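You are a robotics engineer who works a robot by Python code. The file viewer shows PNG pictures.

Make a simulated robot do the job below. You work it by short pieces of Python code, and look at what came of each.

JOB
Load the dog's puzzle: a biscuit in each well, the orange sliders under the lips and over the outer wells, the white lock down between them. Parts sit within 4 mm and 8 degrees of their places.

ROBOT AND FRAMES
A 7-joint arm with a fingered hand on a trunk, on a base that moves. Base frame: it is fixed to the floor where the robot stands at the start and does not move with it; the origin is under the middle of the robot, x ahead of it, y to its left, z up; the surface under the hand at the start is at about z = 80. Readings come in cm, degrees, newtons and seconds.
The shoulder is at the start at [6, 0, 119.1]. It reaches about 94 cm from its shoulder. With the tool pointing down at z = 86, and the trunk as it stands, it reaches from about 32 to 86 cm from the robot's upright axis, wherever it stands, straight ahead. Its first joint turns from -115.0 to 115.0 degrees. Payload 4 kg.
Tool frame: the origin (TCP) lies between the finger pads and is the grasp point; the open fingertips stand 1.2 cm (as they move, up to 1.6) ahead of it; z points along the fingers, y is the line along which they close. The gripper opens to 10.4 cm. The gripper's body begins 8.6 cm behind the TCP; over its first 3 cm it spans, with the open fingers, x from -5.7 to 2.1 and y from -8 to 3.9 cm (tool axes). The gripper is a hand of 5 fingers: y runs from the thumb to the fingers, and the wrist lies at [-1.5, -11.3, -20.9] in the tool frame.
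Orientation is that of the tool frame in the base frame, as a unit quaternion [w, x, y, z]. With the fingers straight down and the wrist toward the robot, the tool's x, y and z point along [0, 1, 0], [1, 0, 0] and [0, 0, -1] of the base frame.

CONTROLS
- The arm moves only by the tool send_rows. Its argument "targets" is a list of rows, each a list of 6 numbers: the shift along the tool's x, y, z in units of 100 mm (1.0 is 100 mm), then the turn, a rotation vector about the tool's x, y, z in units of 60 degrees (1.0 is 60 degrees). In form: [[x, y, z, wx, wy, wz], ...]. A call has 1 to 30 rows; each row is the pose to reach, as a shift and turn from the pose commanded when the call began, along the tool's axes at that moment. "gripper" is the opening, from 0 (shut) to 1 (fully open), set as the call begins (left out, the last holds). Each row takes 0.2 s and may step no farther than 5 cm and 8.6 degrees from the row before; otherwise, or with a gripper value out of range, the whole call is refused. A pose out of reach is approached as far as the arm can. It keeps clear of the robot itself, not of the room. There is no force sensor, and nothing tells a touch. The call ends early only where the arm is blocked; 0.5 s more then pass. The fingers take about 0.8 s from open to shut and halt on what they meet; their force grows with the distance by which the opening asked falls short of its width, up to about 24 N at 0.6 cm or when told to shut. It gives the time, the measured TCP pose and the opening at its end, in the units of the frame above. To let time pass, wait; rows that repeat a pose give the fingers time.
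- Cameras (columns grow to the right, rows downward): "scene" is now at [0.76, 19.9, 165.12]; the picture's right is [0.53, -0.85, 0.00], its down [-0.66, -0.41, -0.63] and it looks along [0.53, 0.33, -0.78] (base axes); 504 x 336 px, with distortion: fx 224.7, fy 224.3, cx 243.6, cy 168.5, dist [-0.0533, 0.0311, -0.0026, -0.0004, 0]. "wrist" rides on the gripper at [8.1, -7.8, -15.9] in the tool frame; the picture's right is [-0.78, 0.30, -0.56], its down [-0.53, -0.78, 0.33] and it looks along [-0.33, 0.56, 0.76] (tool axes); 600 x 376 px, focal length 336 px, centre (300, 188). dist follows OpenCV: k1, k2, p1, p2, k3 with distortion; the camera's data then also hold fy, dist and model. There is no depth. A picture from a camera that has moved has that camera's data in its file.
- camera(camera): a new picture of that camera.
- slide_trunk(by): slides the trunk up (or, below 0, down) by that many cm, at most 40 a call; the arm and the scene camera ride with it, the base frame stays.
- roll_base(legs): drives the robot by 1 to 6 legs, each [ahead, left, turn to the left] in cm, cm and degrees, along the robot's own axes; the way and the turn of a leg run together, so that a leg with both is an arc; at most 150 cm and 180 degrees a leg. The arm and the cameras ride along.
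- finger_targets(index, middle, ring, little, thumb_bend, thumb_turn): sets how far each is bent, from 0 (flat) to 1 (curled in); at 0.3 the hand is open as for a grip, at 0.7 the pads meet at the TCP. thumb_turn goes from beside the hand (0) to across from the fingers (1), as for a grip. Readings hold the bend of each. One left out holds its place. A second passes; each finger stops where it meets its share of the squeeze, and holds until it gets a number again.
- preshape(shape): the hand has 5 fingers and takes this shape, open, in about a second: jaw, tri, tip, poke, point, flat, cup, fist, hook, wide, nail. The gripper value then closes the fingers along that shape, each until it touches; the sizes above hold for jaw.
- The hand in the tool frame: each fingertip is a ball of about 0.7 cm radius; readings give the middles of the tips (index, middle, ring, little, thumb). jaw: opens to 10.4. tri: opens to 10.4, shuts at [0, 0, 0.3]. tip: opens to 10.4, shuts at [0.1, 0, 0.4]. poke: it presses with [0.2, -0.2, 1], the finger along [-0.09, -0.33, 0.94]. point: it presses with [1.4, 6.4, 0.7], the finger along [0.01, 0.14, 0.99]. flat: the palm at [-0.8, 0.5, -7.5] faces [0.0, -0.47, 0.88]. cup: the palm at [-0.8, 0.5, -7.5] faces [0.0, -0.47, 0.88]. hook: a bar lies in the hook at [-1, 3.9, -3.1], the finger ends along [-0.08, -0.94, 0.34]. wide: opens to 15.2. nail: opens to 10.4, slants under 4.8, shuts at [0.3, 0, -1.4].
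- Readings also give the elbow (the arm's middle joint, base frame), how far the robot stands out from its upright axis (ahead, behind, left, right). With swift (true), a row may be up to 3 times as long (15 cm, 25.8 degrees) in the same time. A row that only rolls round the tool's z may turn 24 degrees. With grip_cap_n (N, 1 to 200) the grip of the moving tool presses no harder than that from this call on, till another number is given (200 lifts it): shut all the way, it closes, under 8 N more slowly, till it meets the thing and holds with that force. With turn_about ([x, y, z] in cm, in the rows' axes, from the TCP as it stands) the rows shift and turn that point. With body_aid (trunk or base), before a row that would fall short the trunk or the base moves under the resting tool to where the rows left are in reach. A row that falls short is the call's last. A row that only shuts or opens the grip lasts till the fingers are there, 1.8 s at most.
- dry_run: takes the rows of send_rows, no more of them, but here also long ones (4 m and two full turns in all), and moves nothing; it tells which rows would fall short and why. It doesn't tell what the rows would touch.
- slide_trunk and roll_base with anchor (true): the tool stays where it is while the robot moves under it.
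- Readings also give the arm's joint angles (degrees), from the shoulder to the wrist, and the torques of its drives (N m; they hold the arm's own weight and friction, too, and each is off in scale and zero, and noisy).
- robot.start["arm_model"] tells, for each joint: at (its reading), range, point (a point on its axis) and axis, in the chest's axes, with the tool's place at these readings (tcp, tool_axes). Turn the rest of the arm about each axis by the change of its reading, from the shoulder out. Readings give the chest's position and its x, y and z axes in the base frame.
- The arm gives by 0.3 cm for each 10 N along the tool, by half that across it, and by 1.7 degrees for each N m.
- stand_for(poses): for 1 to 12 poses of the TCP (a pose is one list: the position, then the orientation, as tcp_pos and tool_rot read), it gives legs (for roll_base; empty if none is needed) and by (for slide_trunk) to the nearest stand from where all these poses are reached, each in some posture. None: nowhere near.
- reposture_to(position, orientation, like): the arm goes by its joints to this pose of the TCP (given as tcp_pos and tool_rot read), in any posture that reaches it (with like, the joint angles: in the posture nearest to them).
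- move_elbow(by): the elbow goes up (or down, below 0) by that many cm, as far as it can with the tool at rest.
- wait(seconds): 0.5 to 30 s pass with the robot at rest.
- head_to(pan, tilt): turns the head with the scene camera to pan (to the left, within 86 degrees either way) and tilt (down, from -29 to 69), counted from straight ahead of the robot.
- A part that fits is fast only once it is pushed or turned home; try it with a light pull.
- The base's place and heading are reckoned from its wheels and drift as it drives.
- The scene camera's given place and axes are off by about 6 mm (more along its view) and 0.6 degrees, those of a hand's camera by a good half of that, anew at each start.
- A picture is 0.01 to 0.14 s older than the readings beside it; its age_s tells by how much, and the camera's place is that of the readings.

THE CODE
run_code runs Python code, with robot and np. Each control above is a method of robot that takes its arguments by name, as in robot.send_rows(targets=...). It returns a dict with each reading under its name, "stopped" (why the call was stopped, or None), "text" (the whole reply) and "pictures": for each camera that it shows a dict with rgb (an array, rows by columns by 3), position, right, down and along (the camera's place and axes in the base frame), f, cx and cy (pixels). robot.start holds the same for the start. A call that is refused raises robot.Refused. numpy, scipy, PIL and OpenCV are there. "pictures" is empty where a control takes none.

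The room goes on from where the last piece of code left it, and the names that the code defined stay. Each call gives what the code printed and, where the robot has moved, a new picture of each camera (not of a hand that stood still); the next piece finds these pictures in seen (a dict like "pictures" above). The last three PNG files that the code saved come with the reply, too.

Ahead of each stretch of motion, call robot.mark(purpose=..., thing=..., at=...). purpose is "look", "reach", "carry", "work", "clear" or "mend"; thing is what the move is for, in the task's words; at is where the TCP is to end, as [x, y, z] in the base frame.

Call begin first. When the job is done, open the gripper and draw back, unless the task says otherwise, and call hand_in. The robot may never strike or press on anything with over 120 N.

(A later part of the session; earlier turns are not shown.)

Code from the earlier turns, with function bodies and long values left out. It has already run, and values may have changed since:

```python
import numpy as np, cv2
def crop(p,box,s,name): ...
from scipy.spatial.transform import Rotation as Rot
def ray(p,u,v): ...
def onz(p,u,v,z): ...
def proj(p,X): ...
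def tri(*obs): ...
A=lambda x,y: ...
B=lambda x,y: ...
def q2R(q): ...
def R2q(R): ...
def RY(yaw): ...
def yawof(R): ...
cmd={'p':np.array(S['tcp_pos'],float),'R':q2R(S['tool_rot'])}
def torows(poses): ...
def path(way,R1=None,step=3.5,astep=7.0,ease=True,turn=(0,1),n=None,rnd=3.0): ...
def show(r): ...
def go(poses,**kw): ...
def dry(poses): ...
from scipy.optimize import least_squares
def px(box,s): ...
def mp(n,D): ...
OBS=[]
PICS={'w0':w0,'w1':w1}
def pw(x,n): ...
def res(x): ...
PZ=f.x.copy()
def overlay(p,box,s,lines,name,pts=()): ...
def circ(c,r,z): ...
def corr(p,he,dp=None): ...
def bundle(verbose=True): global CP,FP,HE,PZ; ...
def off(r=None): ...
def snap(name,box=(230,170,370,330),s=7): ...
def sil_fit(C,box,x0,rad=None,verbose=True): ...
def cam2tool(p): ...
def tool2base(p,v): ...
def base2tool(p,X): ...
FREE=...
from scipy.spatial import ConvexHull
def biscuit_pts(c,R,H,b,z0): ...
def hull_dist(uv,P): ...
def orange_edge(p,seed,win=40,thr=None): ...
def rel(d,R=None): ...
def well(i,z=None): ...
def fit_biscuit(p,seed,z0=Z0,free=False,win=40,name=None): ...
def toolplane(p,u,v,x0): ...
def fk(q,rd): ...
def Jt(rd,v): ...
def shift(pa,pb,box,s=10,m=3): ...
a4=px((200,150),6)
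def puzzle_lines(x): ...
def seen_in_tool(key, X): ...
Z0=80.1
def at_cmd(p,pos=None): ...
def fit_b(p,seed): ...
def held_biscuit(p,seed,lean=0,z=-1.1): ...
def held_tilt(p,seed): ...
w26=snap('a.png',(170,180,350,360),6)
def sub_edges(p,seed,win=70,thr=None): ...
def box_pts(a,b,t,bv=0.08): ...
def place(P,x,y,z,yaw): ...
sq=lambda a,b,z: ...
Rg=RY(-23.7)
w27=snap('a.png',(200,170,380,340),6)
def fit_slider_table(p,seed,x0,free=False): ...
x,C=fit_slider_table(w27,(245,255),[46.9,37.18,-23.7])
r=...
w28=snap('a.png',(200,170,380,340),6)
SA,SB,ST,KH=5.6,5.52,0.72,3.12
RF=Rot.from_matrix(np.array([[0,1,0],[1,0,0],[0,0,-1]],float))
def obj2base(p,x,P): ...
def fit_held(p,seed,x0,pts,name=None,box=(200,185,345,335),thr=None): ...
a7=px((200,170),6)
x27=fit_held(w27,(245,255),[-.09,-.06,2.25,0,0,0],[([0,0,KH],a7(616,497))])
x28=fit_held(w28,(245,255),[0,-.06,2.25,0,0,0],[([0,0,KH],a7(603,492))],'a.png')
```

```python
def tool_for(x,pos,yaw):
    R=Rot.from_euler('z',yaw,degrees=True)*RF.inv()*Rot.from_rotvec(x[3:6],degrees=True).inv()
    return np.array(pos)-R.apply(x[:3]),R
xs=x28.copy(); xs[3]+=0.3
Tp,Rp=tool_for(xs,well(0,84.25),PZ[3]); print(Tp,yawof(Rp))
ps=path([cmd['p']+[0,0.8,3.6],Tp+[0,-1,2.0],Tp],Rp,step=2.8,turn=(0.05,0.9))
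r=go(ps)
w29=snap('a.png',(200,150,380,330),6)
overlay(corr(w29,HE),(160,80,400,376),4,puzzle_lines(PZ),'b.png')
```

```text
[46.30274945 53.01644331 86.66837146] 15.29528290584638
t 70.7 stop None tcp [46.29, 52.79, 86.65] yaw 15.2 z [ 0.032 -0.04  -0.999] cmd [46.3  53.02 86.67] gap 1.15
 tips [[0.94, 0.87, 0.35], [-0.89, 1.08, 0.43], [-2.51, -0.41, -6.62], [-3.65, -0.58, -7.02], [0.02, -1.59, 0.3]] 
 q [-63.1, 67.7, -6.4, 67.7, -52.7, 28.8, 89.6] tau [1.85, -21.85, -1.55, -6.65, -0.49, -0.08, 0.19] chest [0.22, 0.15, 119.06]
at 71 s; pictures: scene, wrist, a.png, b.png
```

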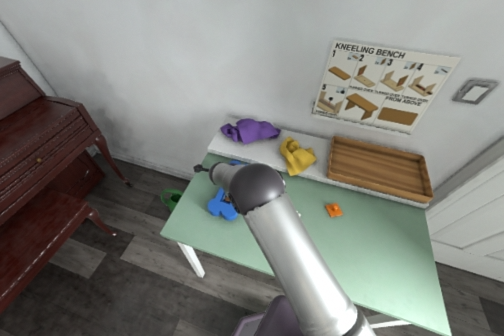

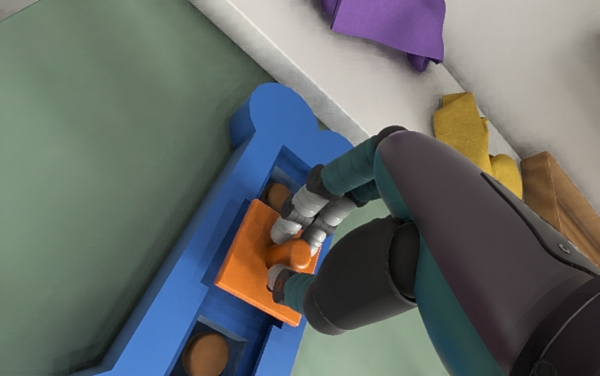

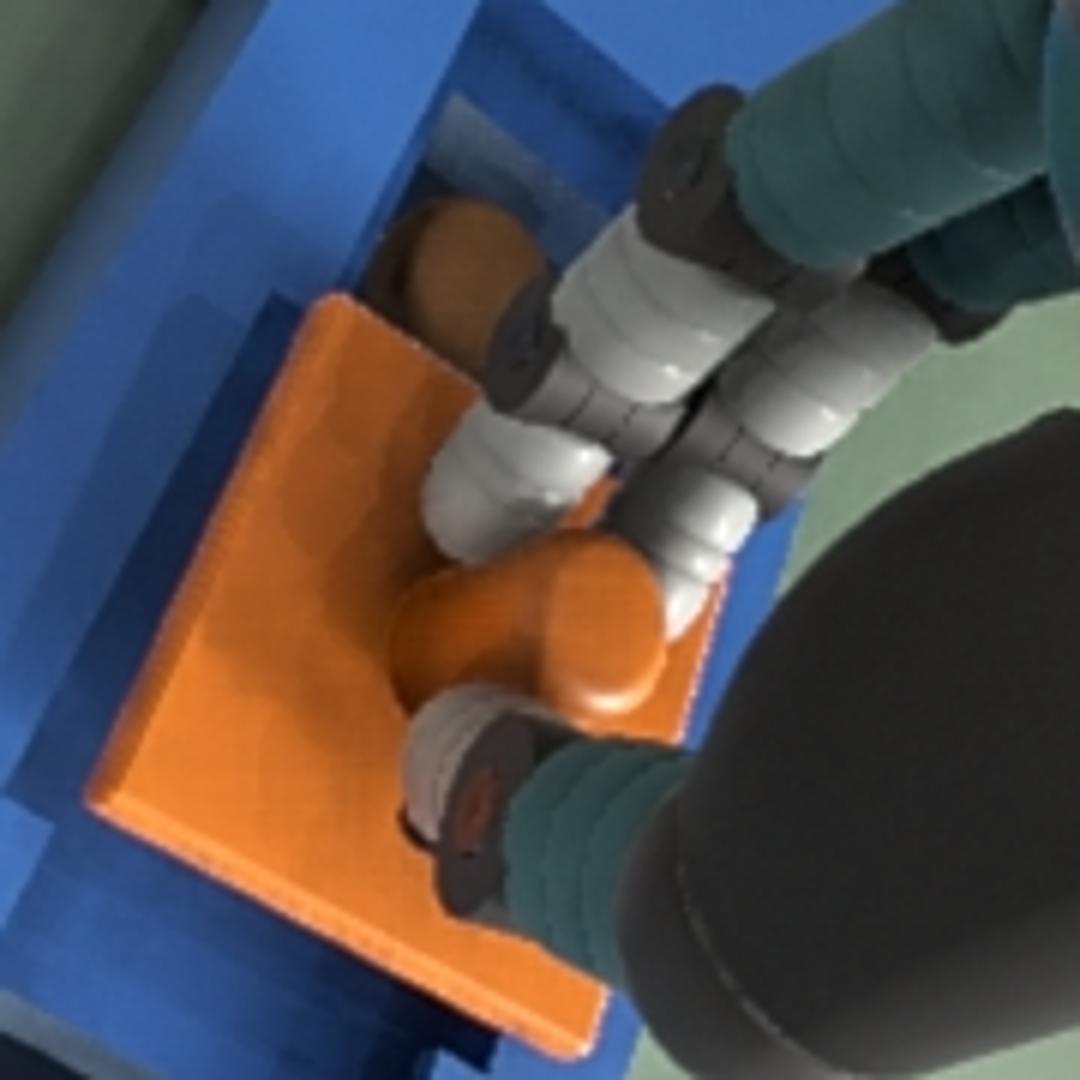

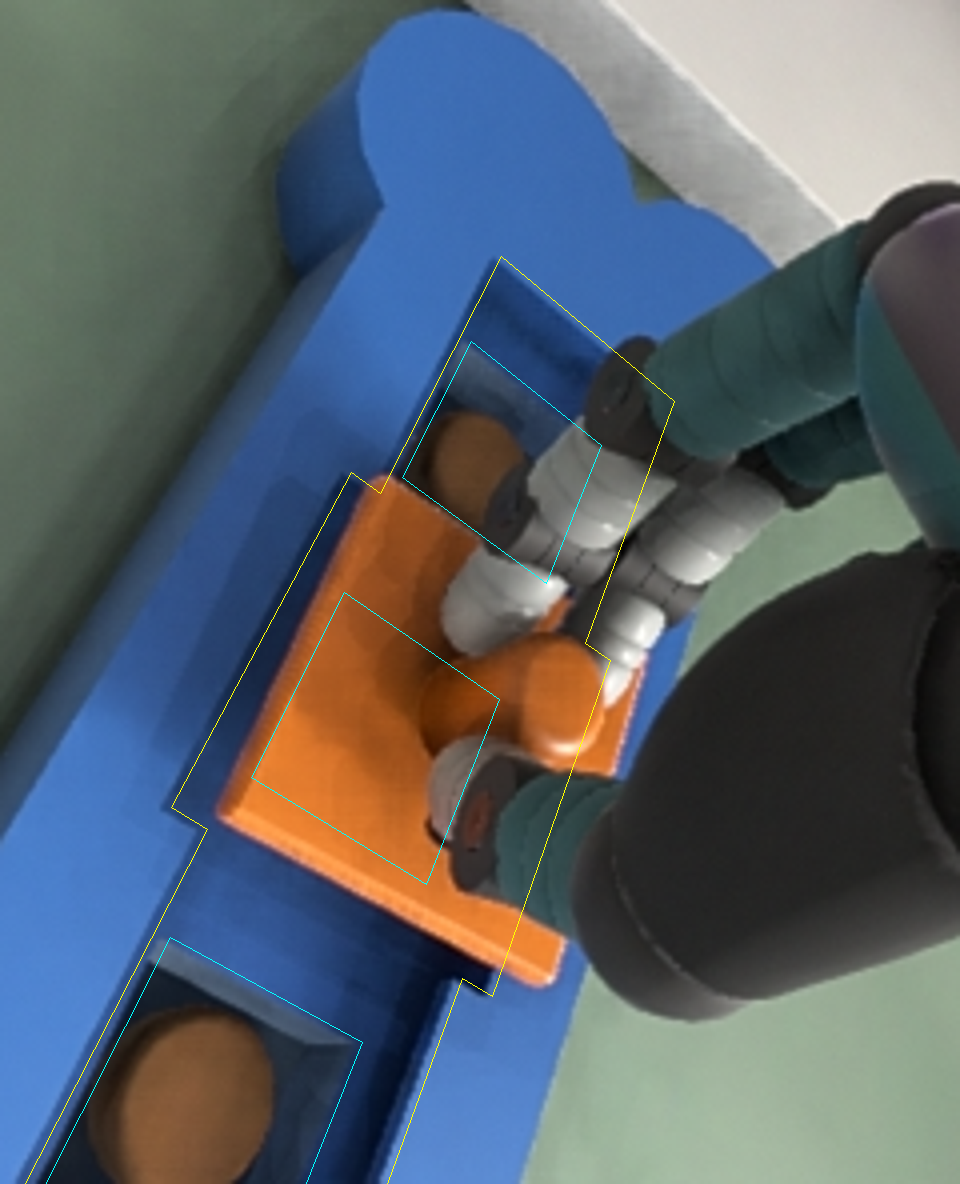

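```python
def gam(p,g=0.7): return (255*(p['rgb']/255.)**g).astype(np.uint8)
crop(gam(w29),(185,255,305,365),10,'a.png')
crop(gam(w29),(230,115,340,225),10,'b.png')
x29=fit_held(w29,(245,255),x28,[([0,0,KH],a4(604,614))],'c.png')
```

```text
held slider [ 0.2  -0.33  1.99  2.85  5.05  0.59] n 213 cost 9.6 [9.8 0.2]
at 71 s; pictures: a.png, b.png, c.png
```

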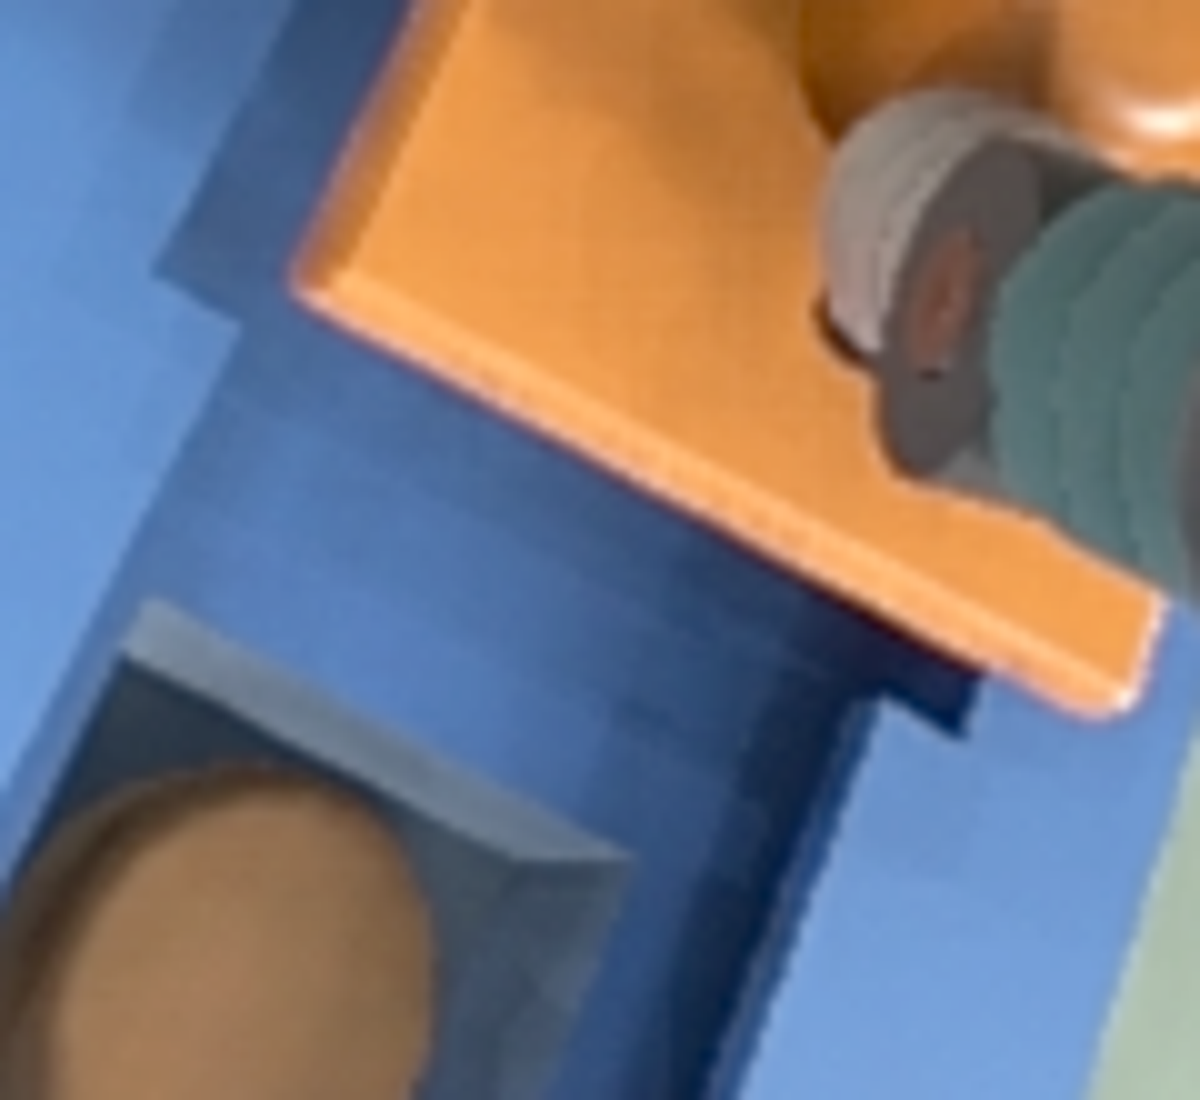

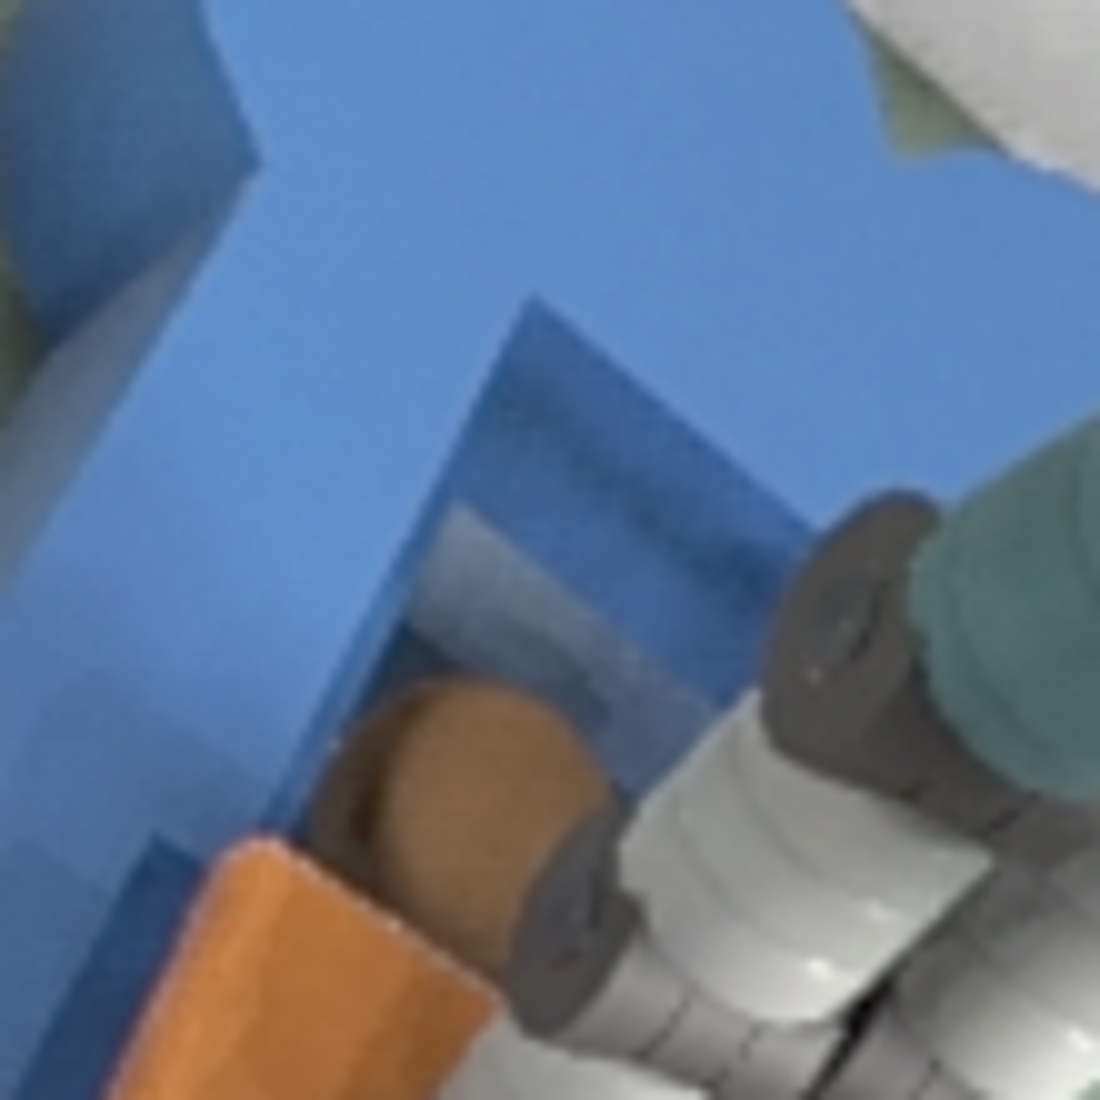

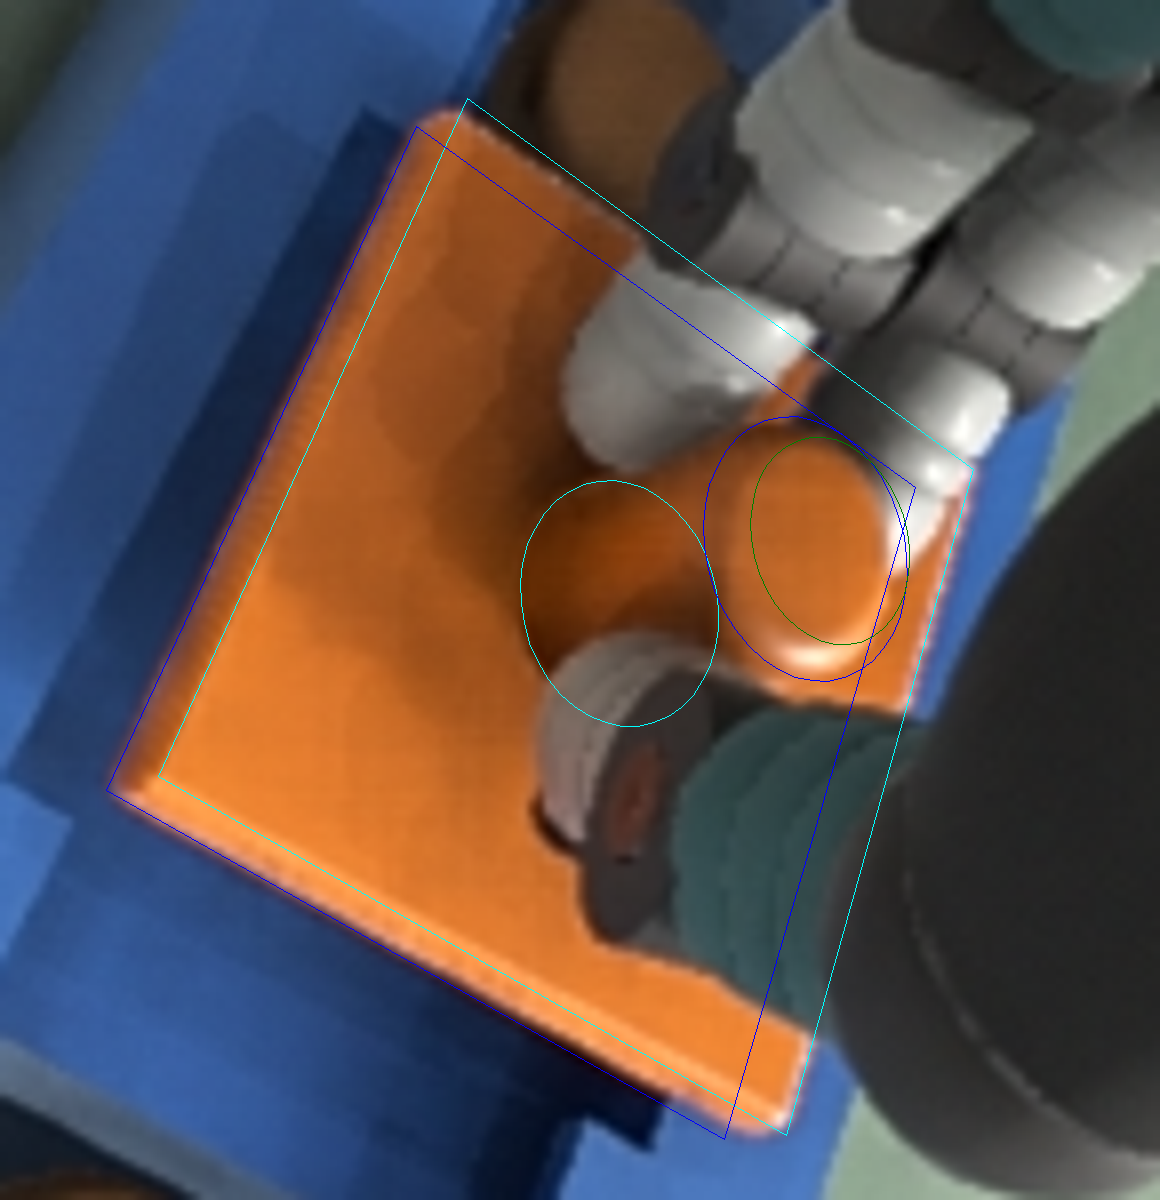

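```python
from scipy.ndimage import map_coordinates
def half_edges(p,uvhull,good=None,w=2.6):
    h=ConvexHull(uvhull);V=uvhull[h.vertices];im=p['rgb'].astype(float);out=[]
    cen=V.mean(0)
    for i in range(len(V)):
        a_,b_=V[i],V[(i+1)%len(V)];L=np.linalg.norm(b_-a_)
        if L<15: continue
        t=(b_-a_)/L;n=np.array([t[1],-t[0]]); n=n if n@(a_-cen)>0 else -n
        for s_ in np.arange(3,L-3,1.0):
            q=a_+t*s_;ss=np.linspace(-w,w,27);P=q+ss[:,None]*n
            if P[:,0].min()<1 or P[:,0].max()>598 or P[:,1].min()<1 or P[:,1].max()>374: continue
            col=np.stack([map_coordinates(im[...,c_],[P[:,1],P[:,0]],order=1) for c_ in range(3)],1)
            ci,co=col[:4].mean(0),col[-4:].mean(0)
            if good and not good(ci,co): continue
            d=ci-co
            if np.linalg.norm(d)<25: continue
            g=(col-co)@d/(d@d);k=np.where((g[:-1]>=.5)&(g[1:]<.5))[0]
            if len(k)!=1: continue
            k=k[0];out.append(q+n*(ss[k]+(g[k]-.5)/(g[k]-g[k+1])*(ss[1]-ss[0])))
    return np.array(out)
def og(ci,co): return ci[0]>1.45*ci[2] and ci[0]>1.2*ci[1] and (co[1]>co[0]+5 or co[2]>co[0]+15)
def fit_held2(p,x0,pts,dims=None,zprior=None,name=None,box=(200,185,345,335),good=og,P=None,lines=None):
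    C=corr(p,HE);x=np.array(x0,float);P=box_pts(SA,SB,ST,0.1) if P is None else P
    for it in range(3):
        E=half_edges(p,proj(C,obj2base(p,x,P)),good,3.5 if it==0 else 2.4)
        def rs(x): return np.concatenate([hull_dist(proj(C,obj2base(p,x,P)),E)]+[(proj(C,obj2base(p,x,np.array(X)))[0]-uv)*2 for X,uv in pts]+([[(x[2]-zprior)/0.03]] if zprior else []))
        f=least_squares(lambda x:(lambda r_:np.r_[np.sign(r_[:len(E)])*np.sqrt(np.log1p((r_[:len(E)]/.5)**2))*.5,r_[len(E):]])(rs(x)),x);x=f.x
    print('held',x.round(2),'n',len(E),'cost',round(f.cost,1),f.fun[len(E):].round(1))
    if name:
        o=lambda P:obj2base(p,x,P)
        overlay(C,box,8,[(o(L),c_) for L,c_ in (lines or [(sq(SA,SB,ST),'cyan'),(sq(SA,SB,0),'blue'),(circ([0,0],0.9,ST),'cyan'),(circ([0,0],0.9,KH-.25),'blue'),(circ([0,0],0.7,KH),'green')])],name)
    return x
for p,x0,z in ((w26,[46.9,37.18,-23.7],87.9),(w27,[46.78,37.17,-23.6],82.32)):
    C=corr(at_cmd(p,np.r_[cam2tool(p)[0][:2],z]),HE);x=np.r_[x0,5.6,5.5,0.7]
    for it in range(3):
        pr=lambda x:proj(C,place(box_pts(*x[3:6],0.1),x[0],x[1],Z0,x[2]))
        E=half_edges(p,pr(x),og,4 if it==0 else 2.4)
        f=least_squares(lambda x:np.r_[hull_dist(pr(x),E),(x[5]-.7)*10],x,loss='cauchy',f_scale=.5);x=f.x
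    print(x.round(2),len(E),round(f.cost,1))
```

```text
[ 46.49  37.02 -23.75   6.07   5.24   0.7 ] 64 0.1
[ 46.2   36.57 -25.44   6.01   6.58   0.7 ] 16 0.0
at 71 s; pictures: none, as the robot has not moved
```

```python
for p,v,us in ((w27,250,range(222,238)),(w28,250,range(220,236)),(w29,250,range(222,238))):
    print([tuple(int(c_) for c_ in p['rgb'][v,u]) for u in us])
for p,u,vs in ((w27,240,range(288,302)),(w28,240,range(288,302)),(w29,240,range(290,304))):
    print([tuple(int(c_) for c_ in p['rgb'][v,u]) for v in vs])
```

```text
[(73, 81, 68), (64, 71, 59), (60, 66, 55), (53, 60, 50), (50, 56, 47), (48, 54, 45), (44, 48, 39), (38, 39, 30), (39, 33, 23), (61, 42, 28), (89, 57, 36), (100, 57, 29), (116, 63, 28), (134, 72, 34), (142, 73, 32), (152, 79, 37)]
[(110, 120, 101), (111, 121, 102), (113, 122, 104), (113, 122, 104), (113, 122, 104), (117, 123, 105), (126, 123, 102), (140, 117, 91), (154, 108, 76), (162, 102, 64), (150, 84, 42), (145, 75, 30), (154, 79, 32), (172, 93, 45), (169, 89, 42), (165, 85, 39)]
[(24, 40, 69), (22, 38, 66), (23, 39, 67), (23, 38, 66), (28, 35, 62), (42, 34, 53), (83, 54, 58), (128, 78, 64), (145, 82, 52), (156, 85, 44), (162, 85, 36), (165, 85, 31), (184, 100, 44), (185, 99, 41), (184, 98, 40), (179, 94, 37)]
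[(202, 109, 53), (202, 110, 54), (201, 111, 56), (187, 103, 49), (175, 100, 50), (135, 73, 31), (125, 77, 46), (114, 82, 59), (85, 69, 52), (70, 69, 55), (67, 74, 61), (70, 80, 66), (75, 85, 70), (83, 93, 79)]
[(215, 123, 65), (231, 135, 74), (240, 142, 79), (235, 138, 72), (217, 121, 54), (211, 117, 50), (205, 116, 51), (212, 132, 72), (202, 139, 90), (187, 150, 113), (165, 154, 127), (151, 157, 136), (149, 161, 141), (151, 164, 144)]
[(237, 132, 51), (238, 133, 52), (243, 140, 61), (255, 162, 83), (255, 161, 81), (250, 150, 71), (250, 153, 84), (237, 154, 109), (156, 102, 91), (73, 54, 74), (45, 52, 89), (39, 59, 101), (38, 61, 104), (36, 60, 103)]
at 71 s; pictures: none, as the robot has not moved
```

```python
_he=half_edges
def half_edges(p,uv,good=None,w=4): return _he(p,uv,good,max(w,3.6))
def og(ci,co): return ci[0]>1.4*ci[2] and ci[0]>1.15*ci[1] and (co[1]>co[0]+2 or co[2]>co[0]+15)
for p,x0,z in ((w26,[46.9,37.18,-23.7],87.9),(w27,[46.78+.14,37.17-.15,-23.6],82.32)):
    C=corr(at_cmd(p,np.r_[cam2tool(p)[0][:2],z]),HE);x=np.r_[x0,5.6,5.5,0.7]
    for it in range(4):
        pr=lambda x:proj(C,place(box_pts(*x[3:6],0.1),x[0],x[1],Z0,x[2]))
        E=half_edges(p,pr(x),og,5 if it==0 else 3.6)
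        f=least_squares(lambda x:np.r_[hull_dist(pr(x),E),(x[5]-.7)*10],x,loss='cauchy',f_scale=.5);x=f.x
    print(x.round(2),len(E),round(f.cost,1))
SA,SB=5.5,5.5
for zp in (None,2.3):
    fit_held2(w27,x27,[([0,0,KH],a7(616,497))],zprior=zp)
    fit_held2(w28,x28,[([0,0,KH],a7(603,492))],zprior=zp)
    x29=fit_held2(w29,x29,[([0,0,KH],a4(604,614))],zprior=zp,name='a.png')
```

```text
[ 46.78  37.02 -23.65   5.55   5.52   0.7 ] 271 3.9
[ 46.79  36.96 -23.18   5.43   5.66   0.7 ] 49 2.9
held [ 0.3  -0.48  1.47 -0.44  0.39 -0.54] n 122 cost 10.8 [0.  0.2]
held [ 0.15 -0.28  2.09  1.49  1.83  2.57] n 220 cost 4.3 [1.2 0.3]
held [ 0.17 -0.34  2.03  1.78  1.38  0.27] n 196 cost 2.7 [ 0.4 -0.4]
held [-0.18 -0.01  2.3  -1.47 -0.14 -0.38] n 46 cost 1.0 [ 0. -0. -0.]
held [ 0.08 -0.23  2.25  1.33  1.29  2.76] n 220 cost 9.8 [-0.6  0.7 -1.6]
held [ 0.08 -0.3   2.26  2.7   0.73  0.51] n 192 cost 9.0 [-1.8 -0.9 -1.3]
at 71 s; pictures: a.png
```

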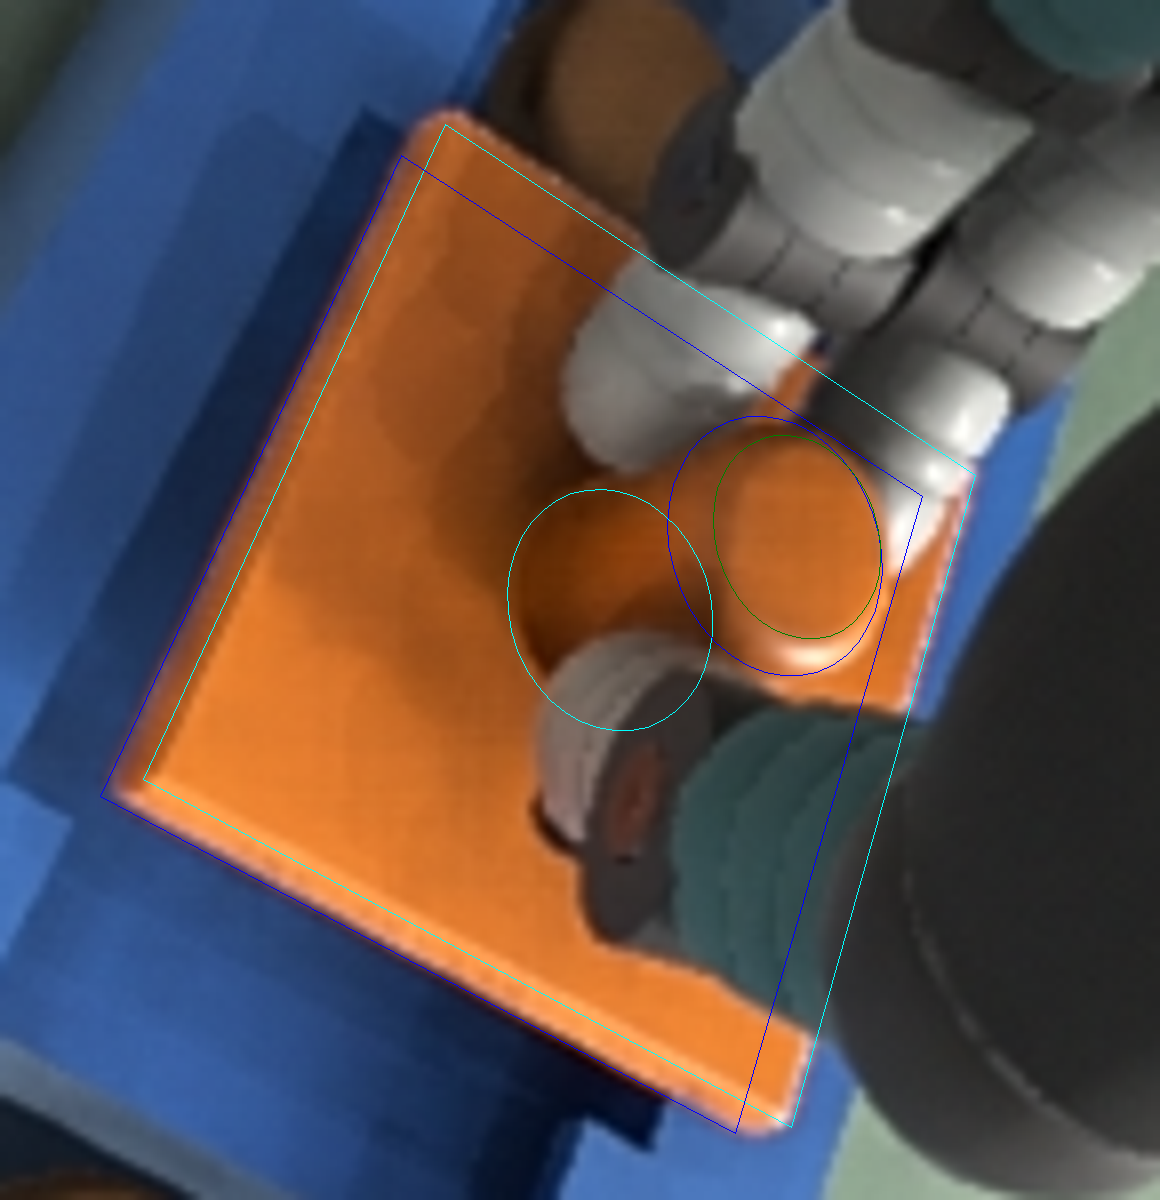

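```python
SA,SB=5.58,5.58
c8=px((185,255),10);d8=px((230,115),10)
PICS['w29']=w29
for n,uv in [(('gap',-1,1),c8(151,274)),(('lip',-1,1),c8(242,322)),(('gap',-1,-1),c8(965,744)),(('lip',-1,-1),c8(885,695)),(('well',1,1,-1),c8(151,594)),(('well',1,-1,-1),c8(637,853)),(('gap',1,1),d8(157,829)),(('end',1,1),d8(533,290)),(('well',1,1,1),d8(459,501))]:
    OBS.append(('w29',n,uv))
FREE.append(('w29','fnotch',d8(896,158)))
bundle(False)
pts=[([0,0,KH],a4(606,616)),([SA/2-.05,SB/2-.05,ST-.03],d8(272,838))]
for zp in (None,2.3):
    x29=fit_held2(w29,x29,pts,zprior=zp,name='a.png')
    def rel_to_puzzle(key,x):
        """held part's origin and turn in the puzzle's frame (u along, v left, z from the top face)"""
        o=seen_in_tool(key,PZ[:3]);Rz=Rot.from_euler('z',PZ[3],degrees=True)
        M=np.array([seen_in_tool(key,PZ[:3]+Rz.apply(e))-o for e in np.eye(3)]).T
        return M.T@(x[:3]-o),(Rot.from_matrix(M.T)*Rot.from_rotvec(x[3:6],degrees=True)*RF).as_rotvec(degrees=True)
    print([v.round(2) for v in rel_to_puzzle('w29',x29)])
```

```text
PZ [46.23 52.97 83.63 12.95 17.8   4.67  6.06  5.88  5.98  3.46  1.1   1.67] 
sd [0.08 0.06 0.13 0.17 0.05 0.02 0.02 0.02 0.02 0.01 0.01 0.05] 
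HE [ 0.32  0.02 -0.02  0.21  0.03 -0.23] [0.06 0.07 0.16 0.13 0.13 0.16] rms 0.62
{'fnotch': [58.72, 55.85, 83.62], 'b1': [65.05, 37.09, 80.97]}
held [ 0.12 -0.26  2.14  1.13  2.44  0.  ] n 198 cost 3.3 [ 1.   0.1 -0.3  0.9]
[array([-0.18, -0.12,  0.93]), array([-0.46, -0.14,  2.2 ])]
held [ 0.07 -0.22  2.26  1.11  2.02  0.12] n 195 cost 6.5 [-0.3  0.3 -0.6  2.  -1.3]
[array([-0.15, -0.17,  0.81]), array([-0.88, -0.18,  2.09])]
at 71 s; pictures: a.png
```

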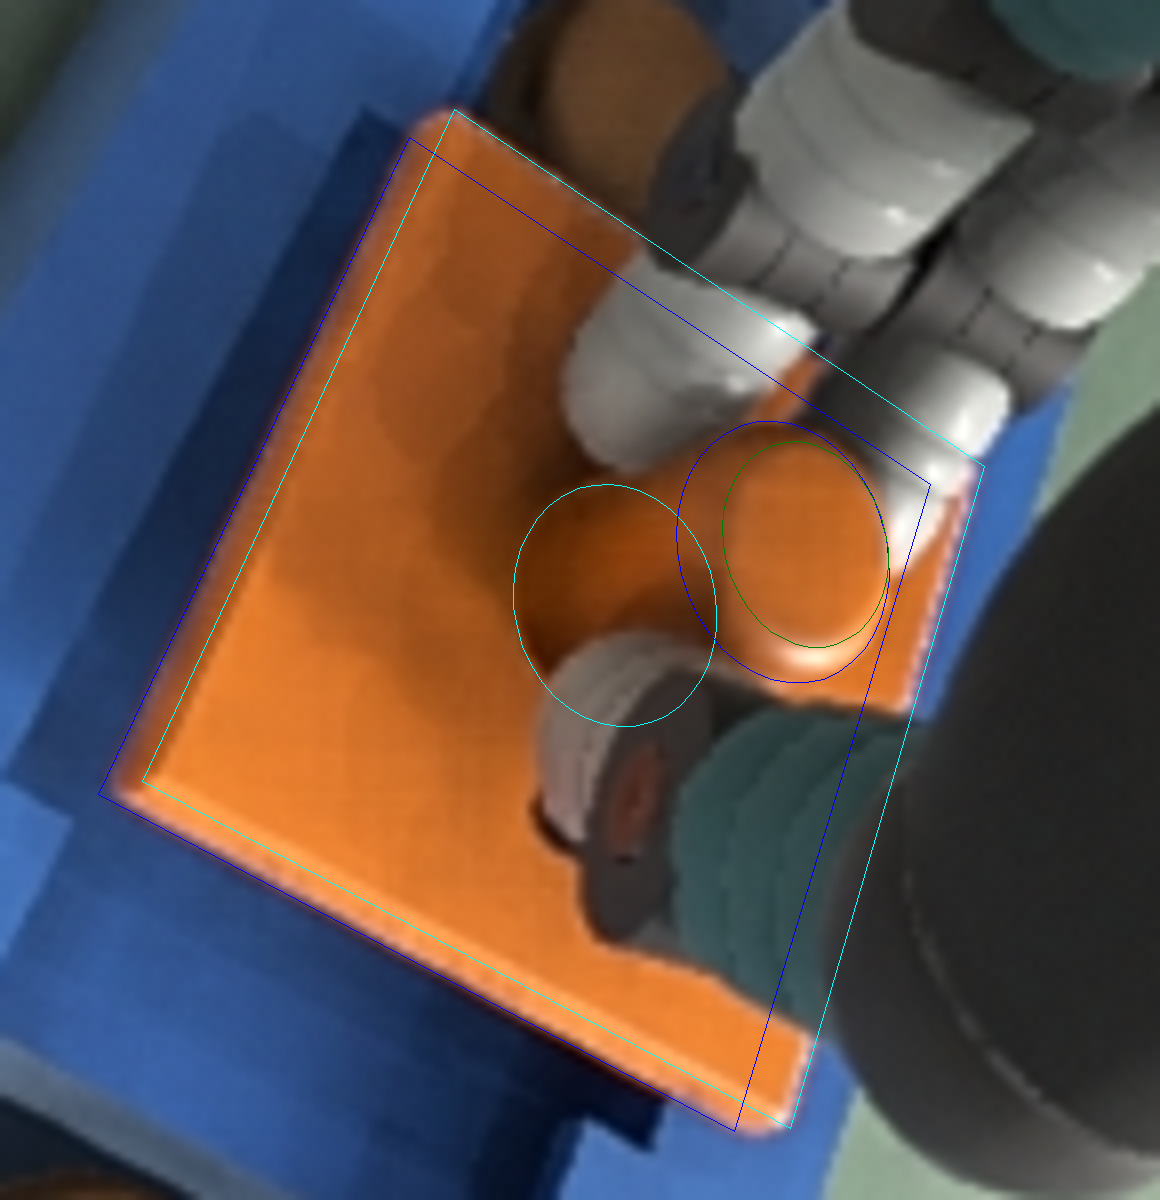

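```python
def adjust(x,dpos,drot):
    """move the held part (origin x[:3] in the tool) by dpos and turn it by drot, both in the puzzle's axes"""
    Rz=Rot.from_euler('z',PZ[3],degrees=True)
    dR=Rot.from_rotvec(Rz.apply(drot),degrees=True); R1=dR*cmd['R']
    o=cmd['p']+cmd['R'].apply(x[:3])+Rz.apply(dpos)
    return o-R1.apply(x[:3]),R1
p1,R1=adjust(x29,[0.16,0.15,-0.25],[0.6,0.15,-2.1]); 
r=go([(p1,R1),(p1+[0,0,-0.45],R1)])
w30=snap('a.png',(200,170,380,350),6)
crop(gam(w30),(185,255,305,365),10,'b.png')
crop(gam(w30),(230,115,340,225),10,'c.png')
```

```text
t 71.4 stop None tcp [46.52, 53.11, 85.99] yaw 13.3 z [ 0.025 -0.033 -0.999] cmd [46.44 53.17 85.97] gap 1.15
 tips [[0.94, 0.87, 0.35], [-0.89, 1.08, 0.43], [-2.51, -0.41, -6.62], [-3.65, -0.58, -7.02], [0.02, -1.59, 0.3]] 
 q [-63.1, 69.0, -6.4, 66.2, -51.9, 29.6, 90.7] tau [3.15, -22.32, -1.21, -6.32, -0.44, 0.01, 0.13] chest [0.23, 0.15, 119.06]
at 71 s; pictures: scene, wrist, a.png, b.png, c.png
```

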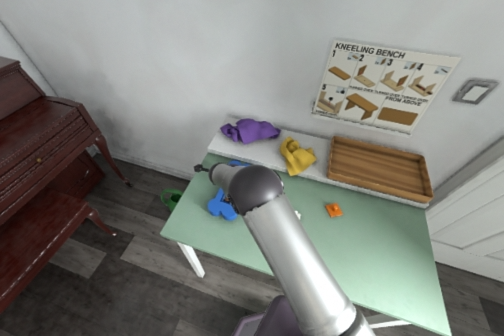

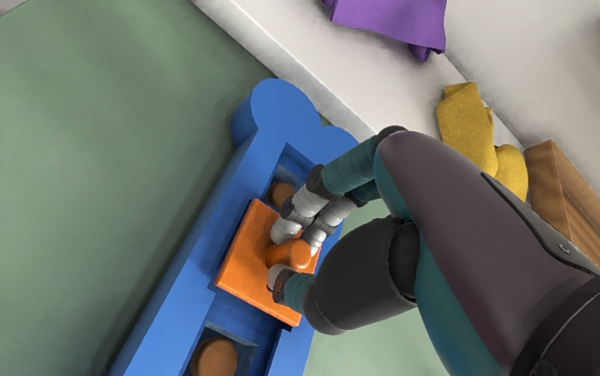

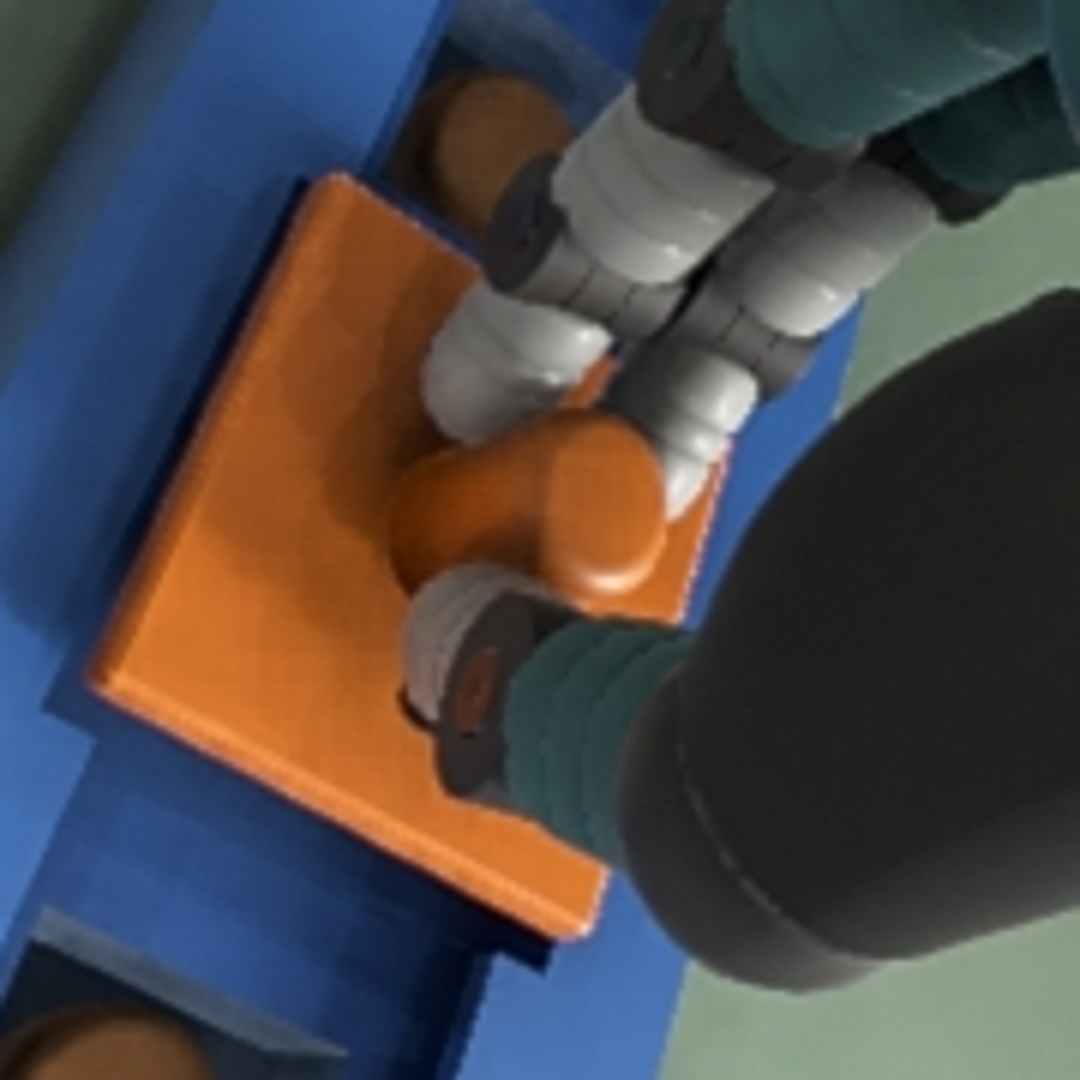

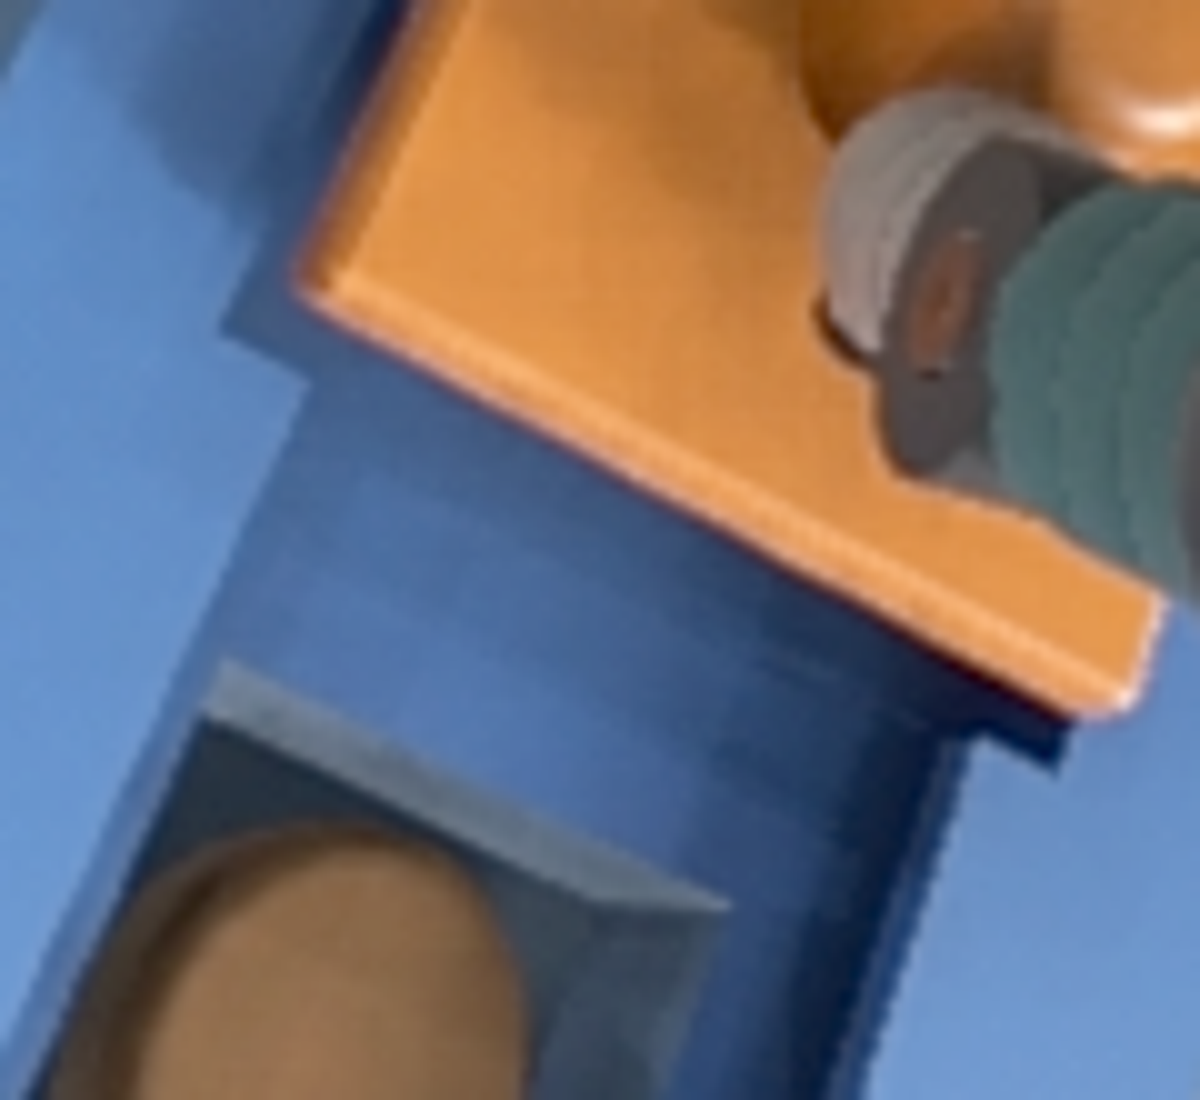

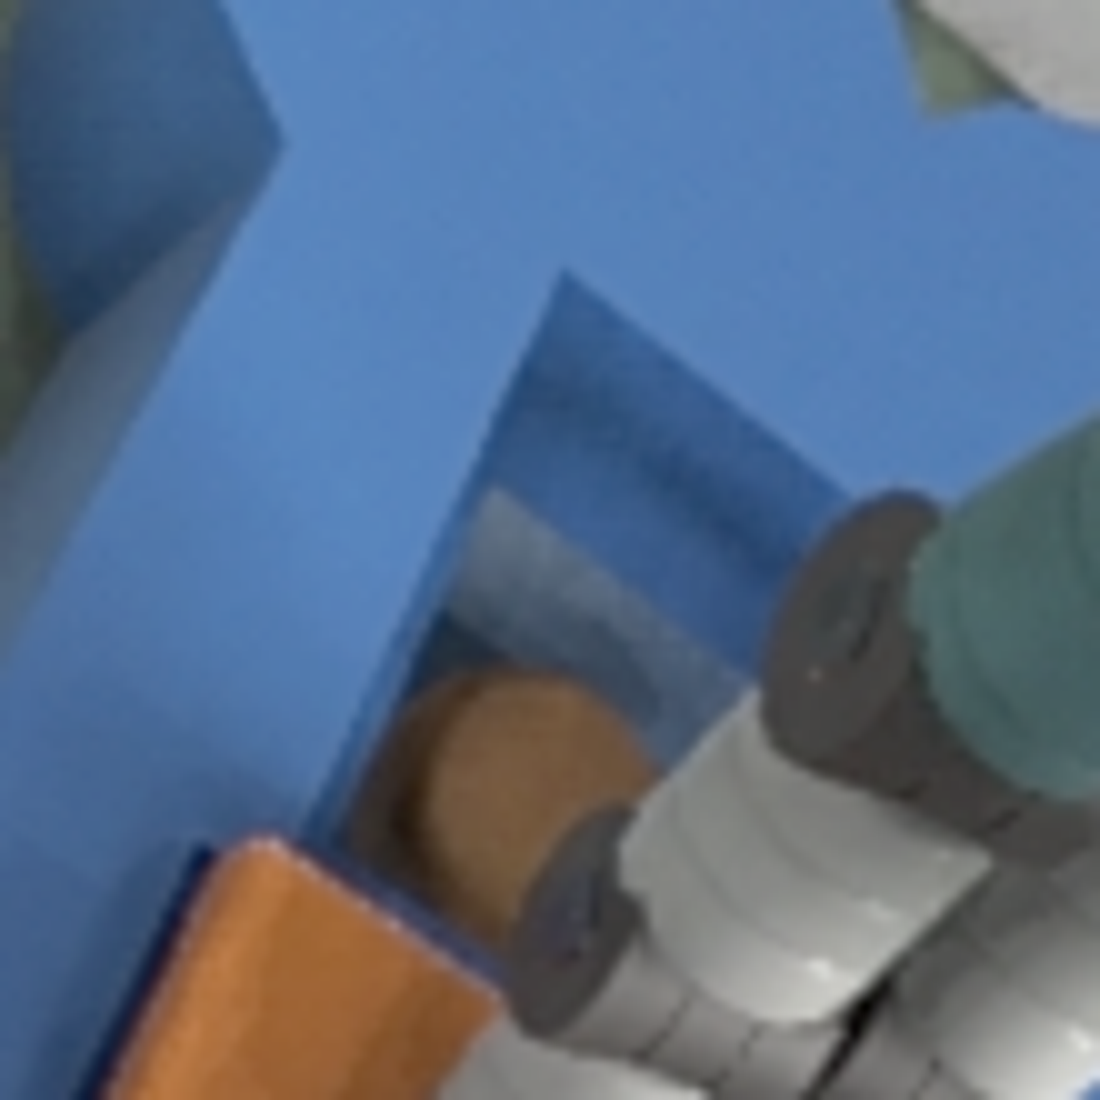

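```python
PICS['w30']=w30
for n,uv in [(('gap',-1,1),c8(218,331)),(('lip',-1,1),c8(310,377)),(('gap',-1,-1),c8(1058,779)),(('lip',-1,-1),c8(980,733)),(('well',1,1,-1),c8(226,655)),(('well',1,-1,-1),c8(732,906)),(('gap',1,1),d8(200,841)),(('end',1,1),d8(565,265)),(('well',1,1,1),d8(497,483))]:
    OBS.append(('w30',n,uv))
FREE.append(('w30','fnotch',d8(930,118)))
bundle(False)
for zp in (None,2.3):
    x30=fit_held2(w30,x29,pts,zprior=zp)
    print([v.round(2) for v in rel_to_puzzle('w30',x30)])
```

```text
PZ [46.23 52.98 83.63 12.95 17.8   4.68  6.06  5.87  5.98  3.46  1.09  1.67] 
sd [0.08 0.06 0.13 0.16 0.05 0.02 0.02 0.02 0.02 0.01 0.01 0.05] 
HE [ 0.33  0.04  0.    0.25  0.01 -0.21] [0.06 0.07 0.16 0.13 0.13 0.16] rms 0.61
{'fnotch': [58.72, 55.86, 83.62], 'b1': [65.05, 37.1, 80.96]}
held [ 0.08 -0.23  2.2   1.1   2.57  0.06] n 201 cost 5.8 [1.4 0.4 0.3 1.2]
[array([0.02, 0.04, 0.21]), array([0.34, 0.06, 0.39])]
held [ 0.06 -0.21  2.27  0.88  2.33  0.1 ] n 207 cost 8.6 [ 0.5  0.8  0.2  1.7 -1.1]
[array([0.05, 0.01, 0.14]), array([ 0.1 , -0.17,  0.34])]
at 71 s; pictures: none, as the robot has not moved
```

```python
p1,R1=adjust(x30,[-0.02,-0.02,0],[0,0,-0.3])
r=go([(p1+[0,0,-h],R1) for h in (0.35,0.75,1.1,1.35)])
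w31=snap('a.png',(200,170,380,350),6)
crop(gam(w31),(185,255,305,365),10,'b.png')
x31=fit_held2(w31,x30,pts)
```

```text
t 72.5 stop None tcp [46.48, 52.97, 84.74] yaw 12.9 z [ 0.025 -0.033 -0.999] cmd [46.42 53.15 84.62] gap 1.15
 tips [[0.94, 0.87, 0.35], [-0.89, 1.08, 0.43], [-2.51, -0.41, -6.62], [-3.65, -0.58, -7.02], [0.02, -1.59, 0.3]] 
 q [-63.4, 70.7, -7.1, 65.4, -51.8, 29.1, 92.0] tau [2.62, -20.98, -1.47, -5.18, -0.43, 0.13, 0.06] chest [0.21, 0.14, 119.07]
held [-0.11 -0.16  2.09 -0.9  -2.52 -0.76] n 187 cost 16.6 [ 0.9 -0.4  2.3  3.1]
at 73 s; pictures: scene, wrist, a.png, b.png
```

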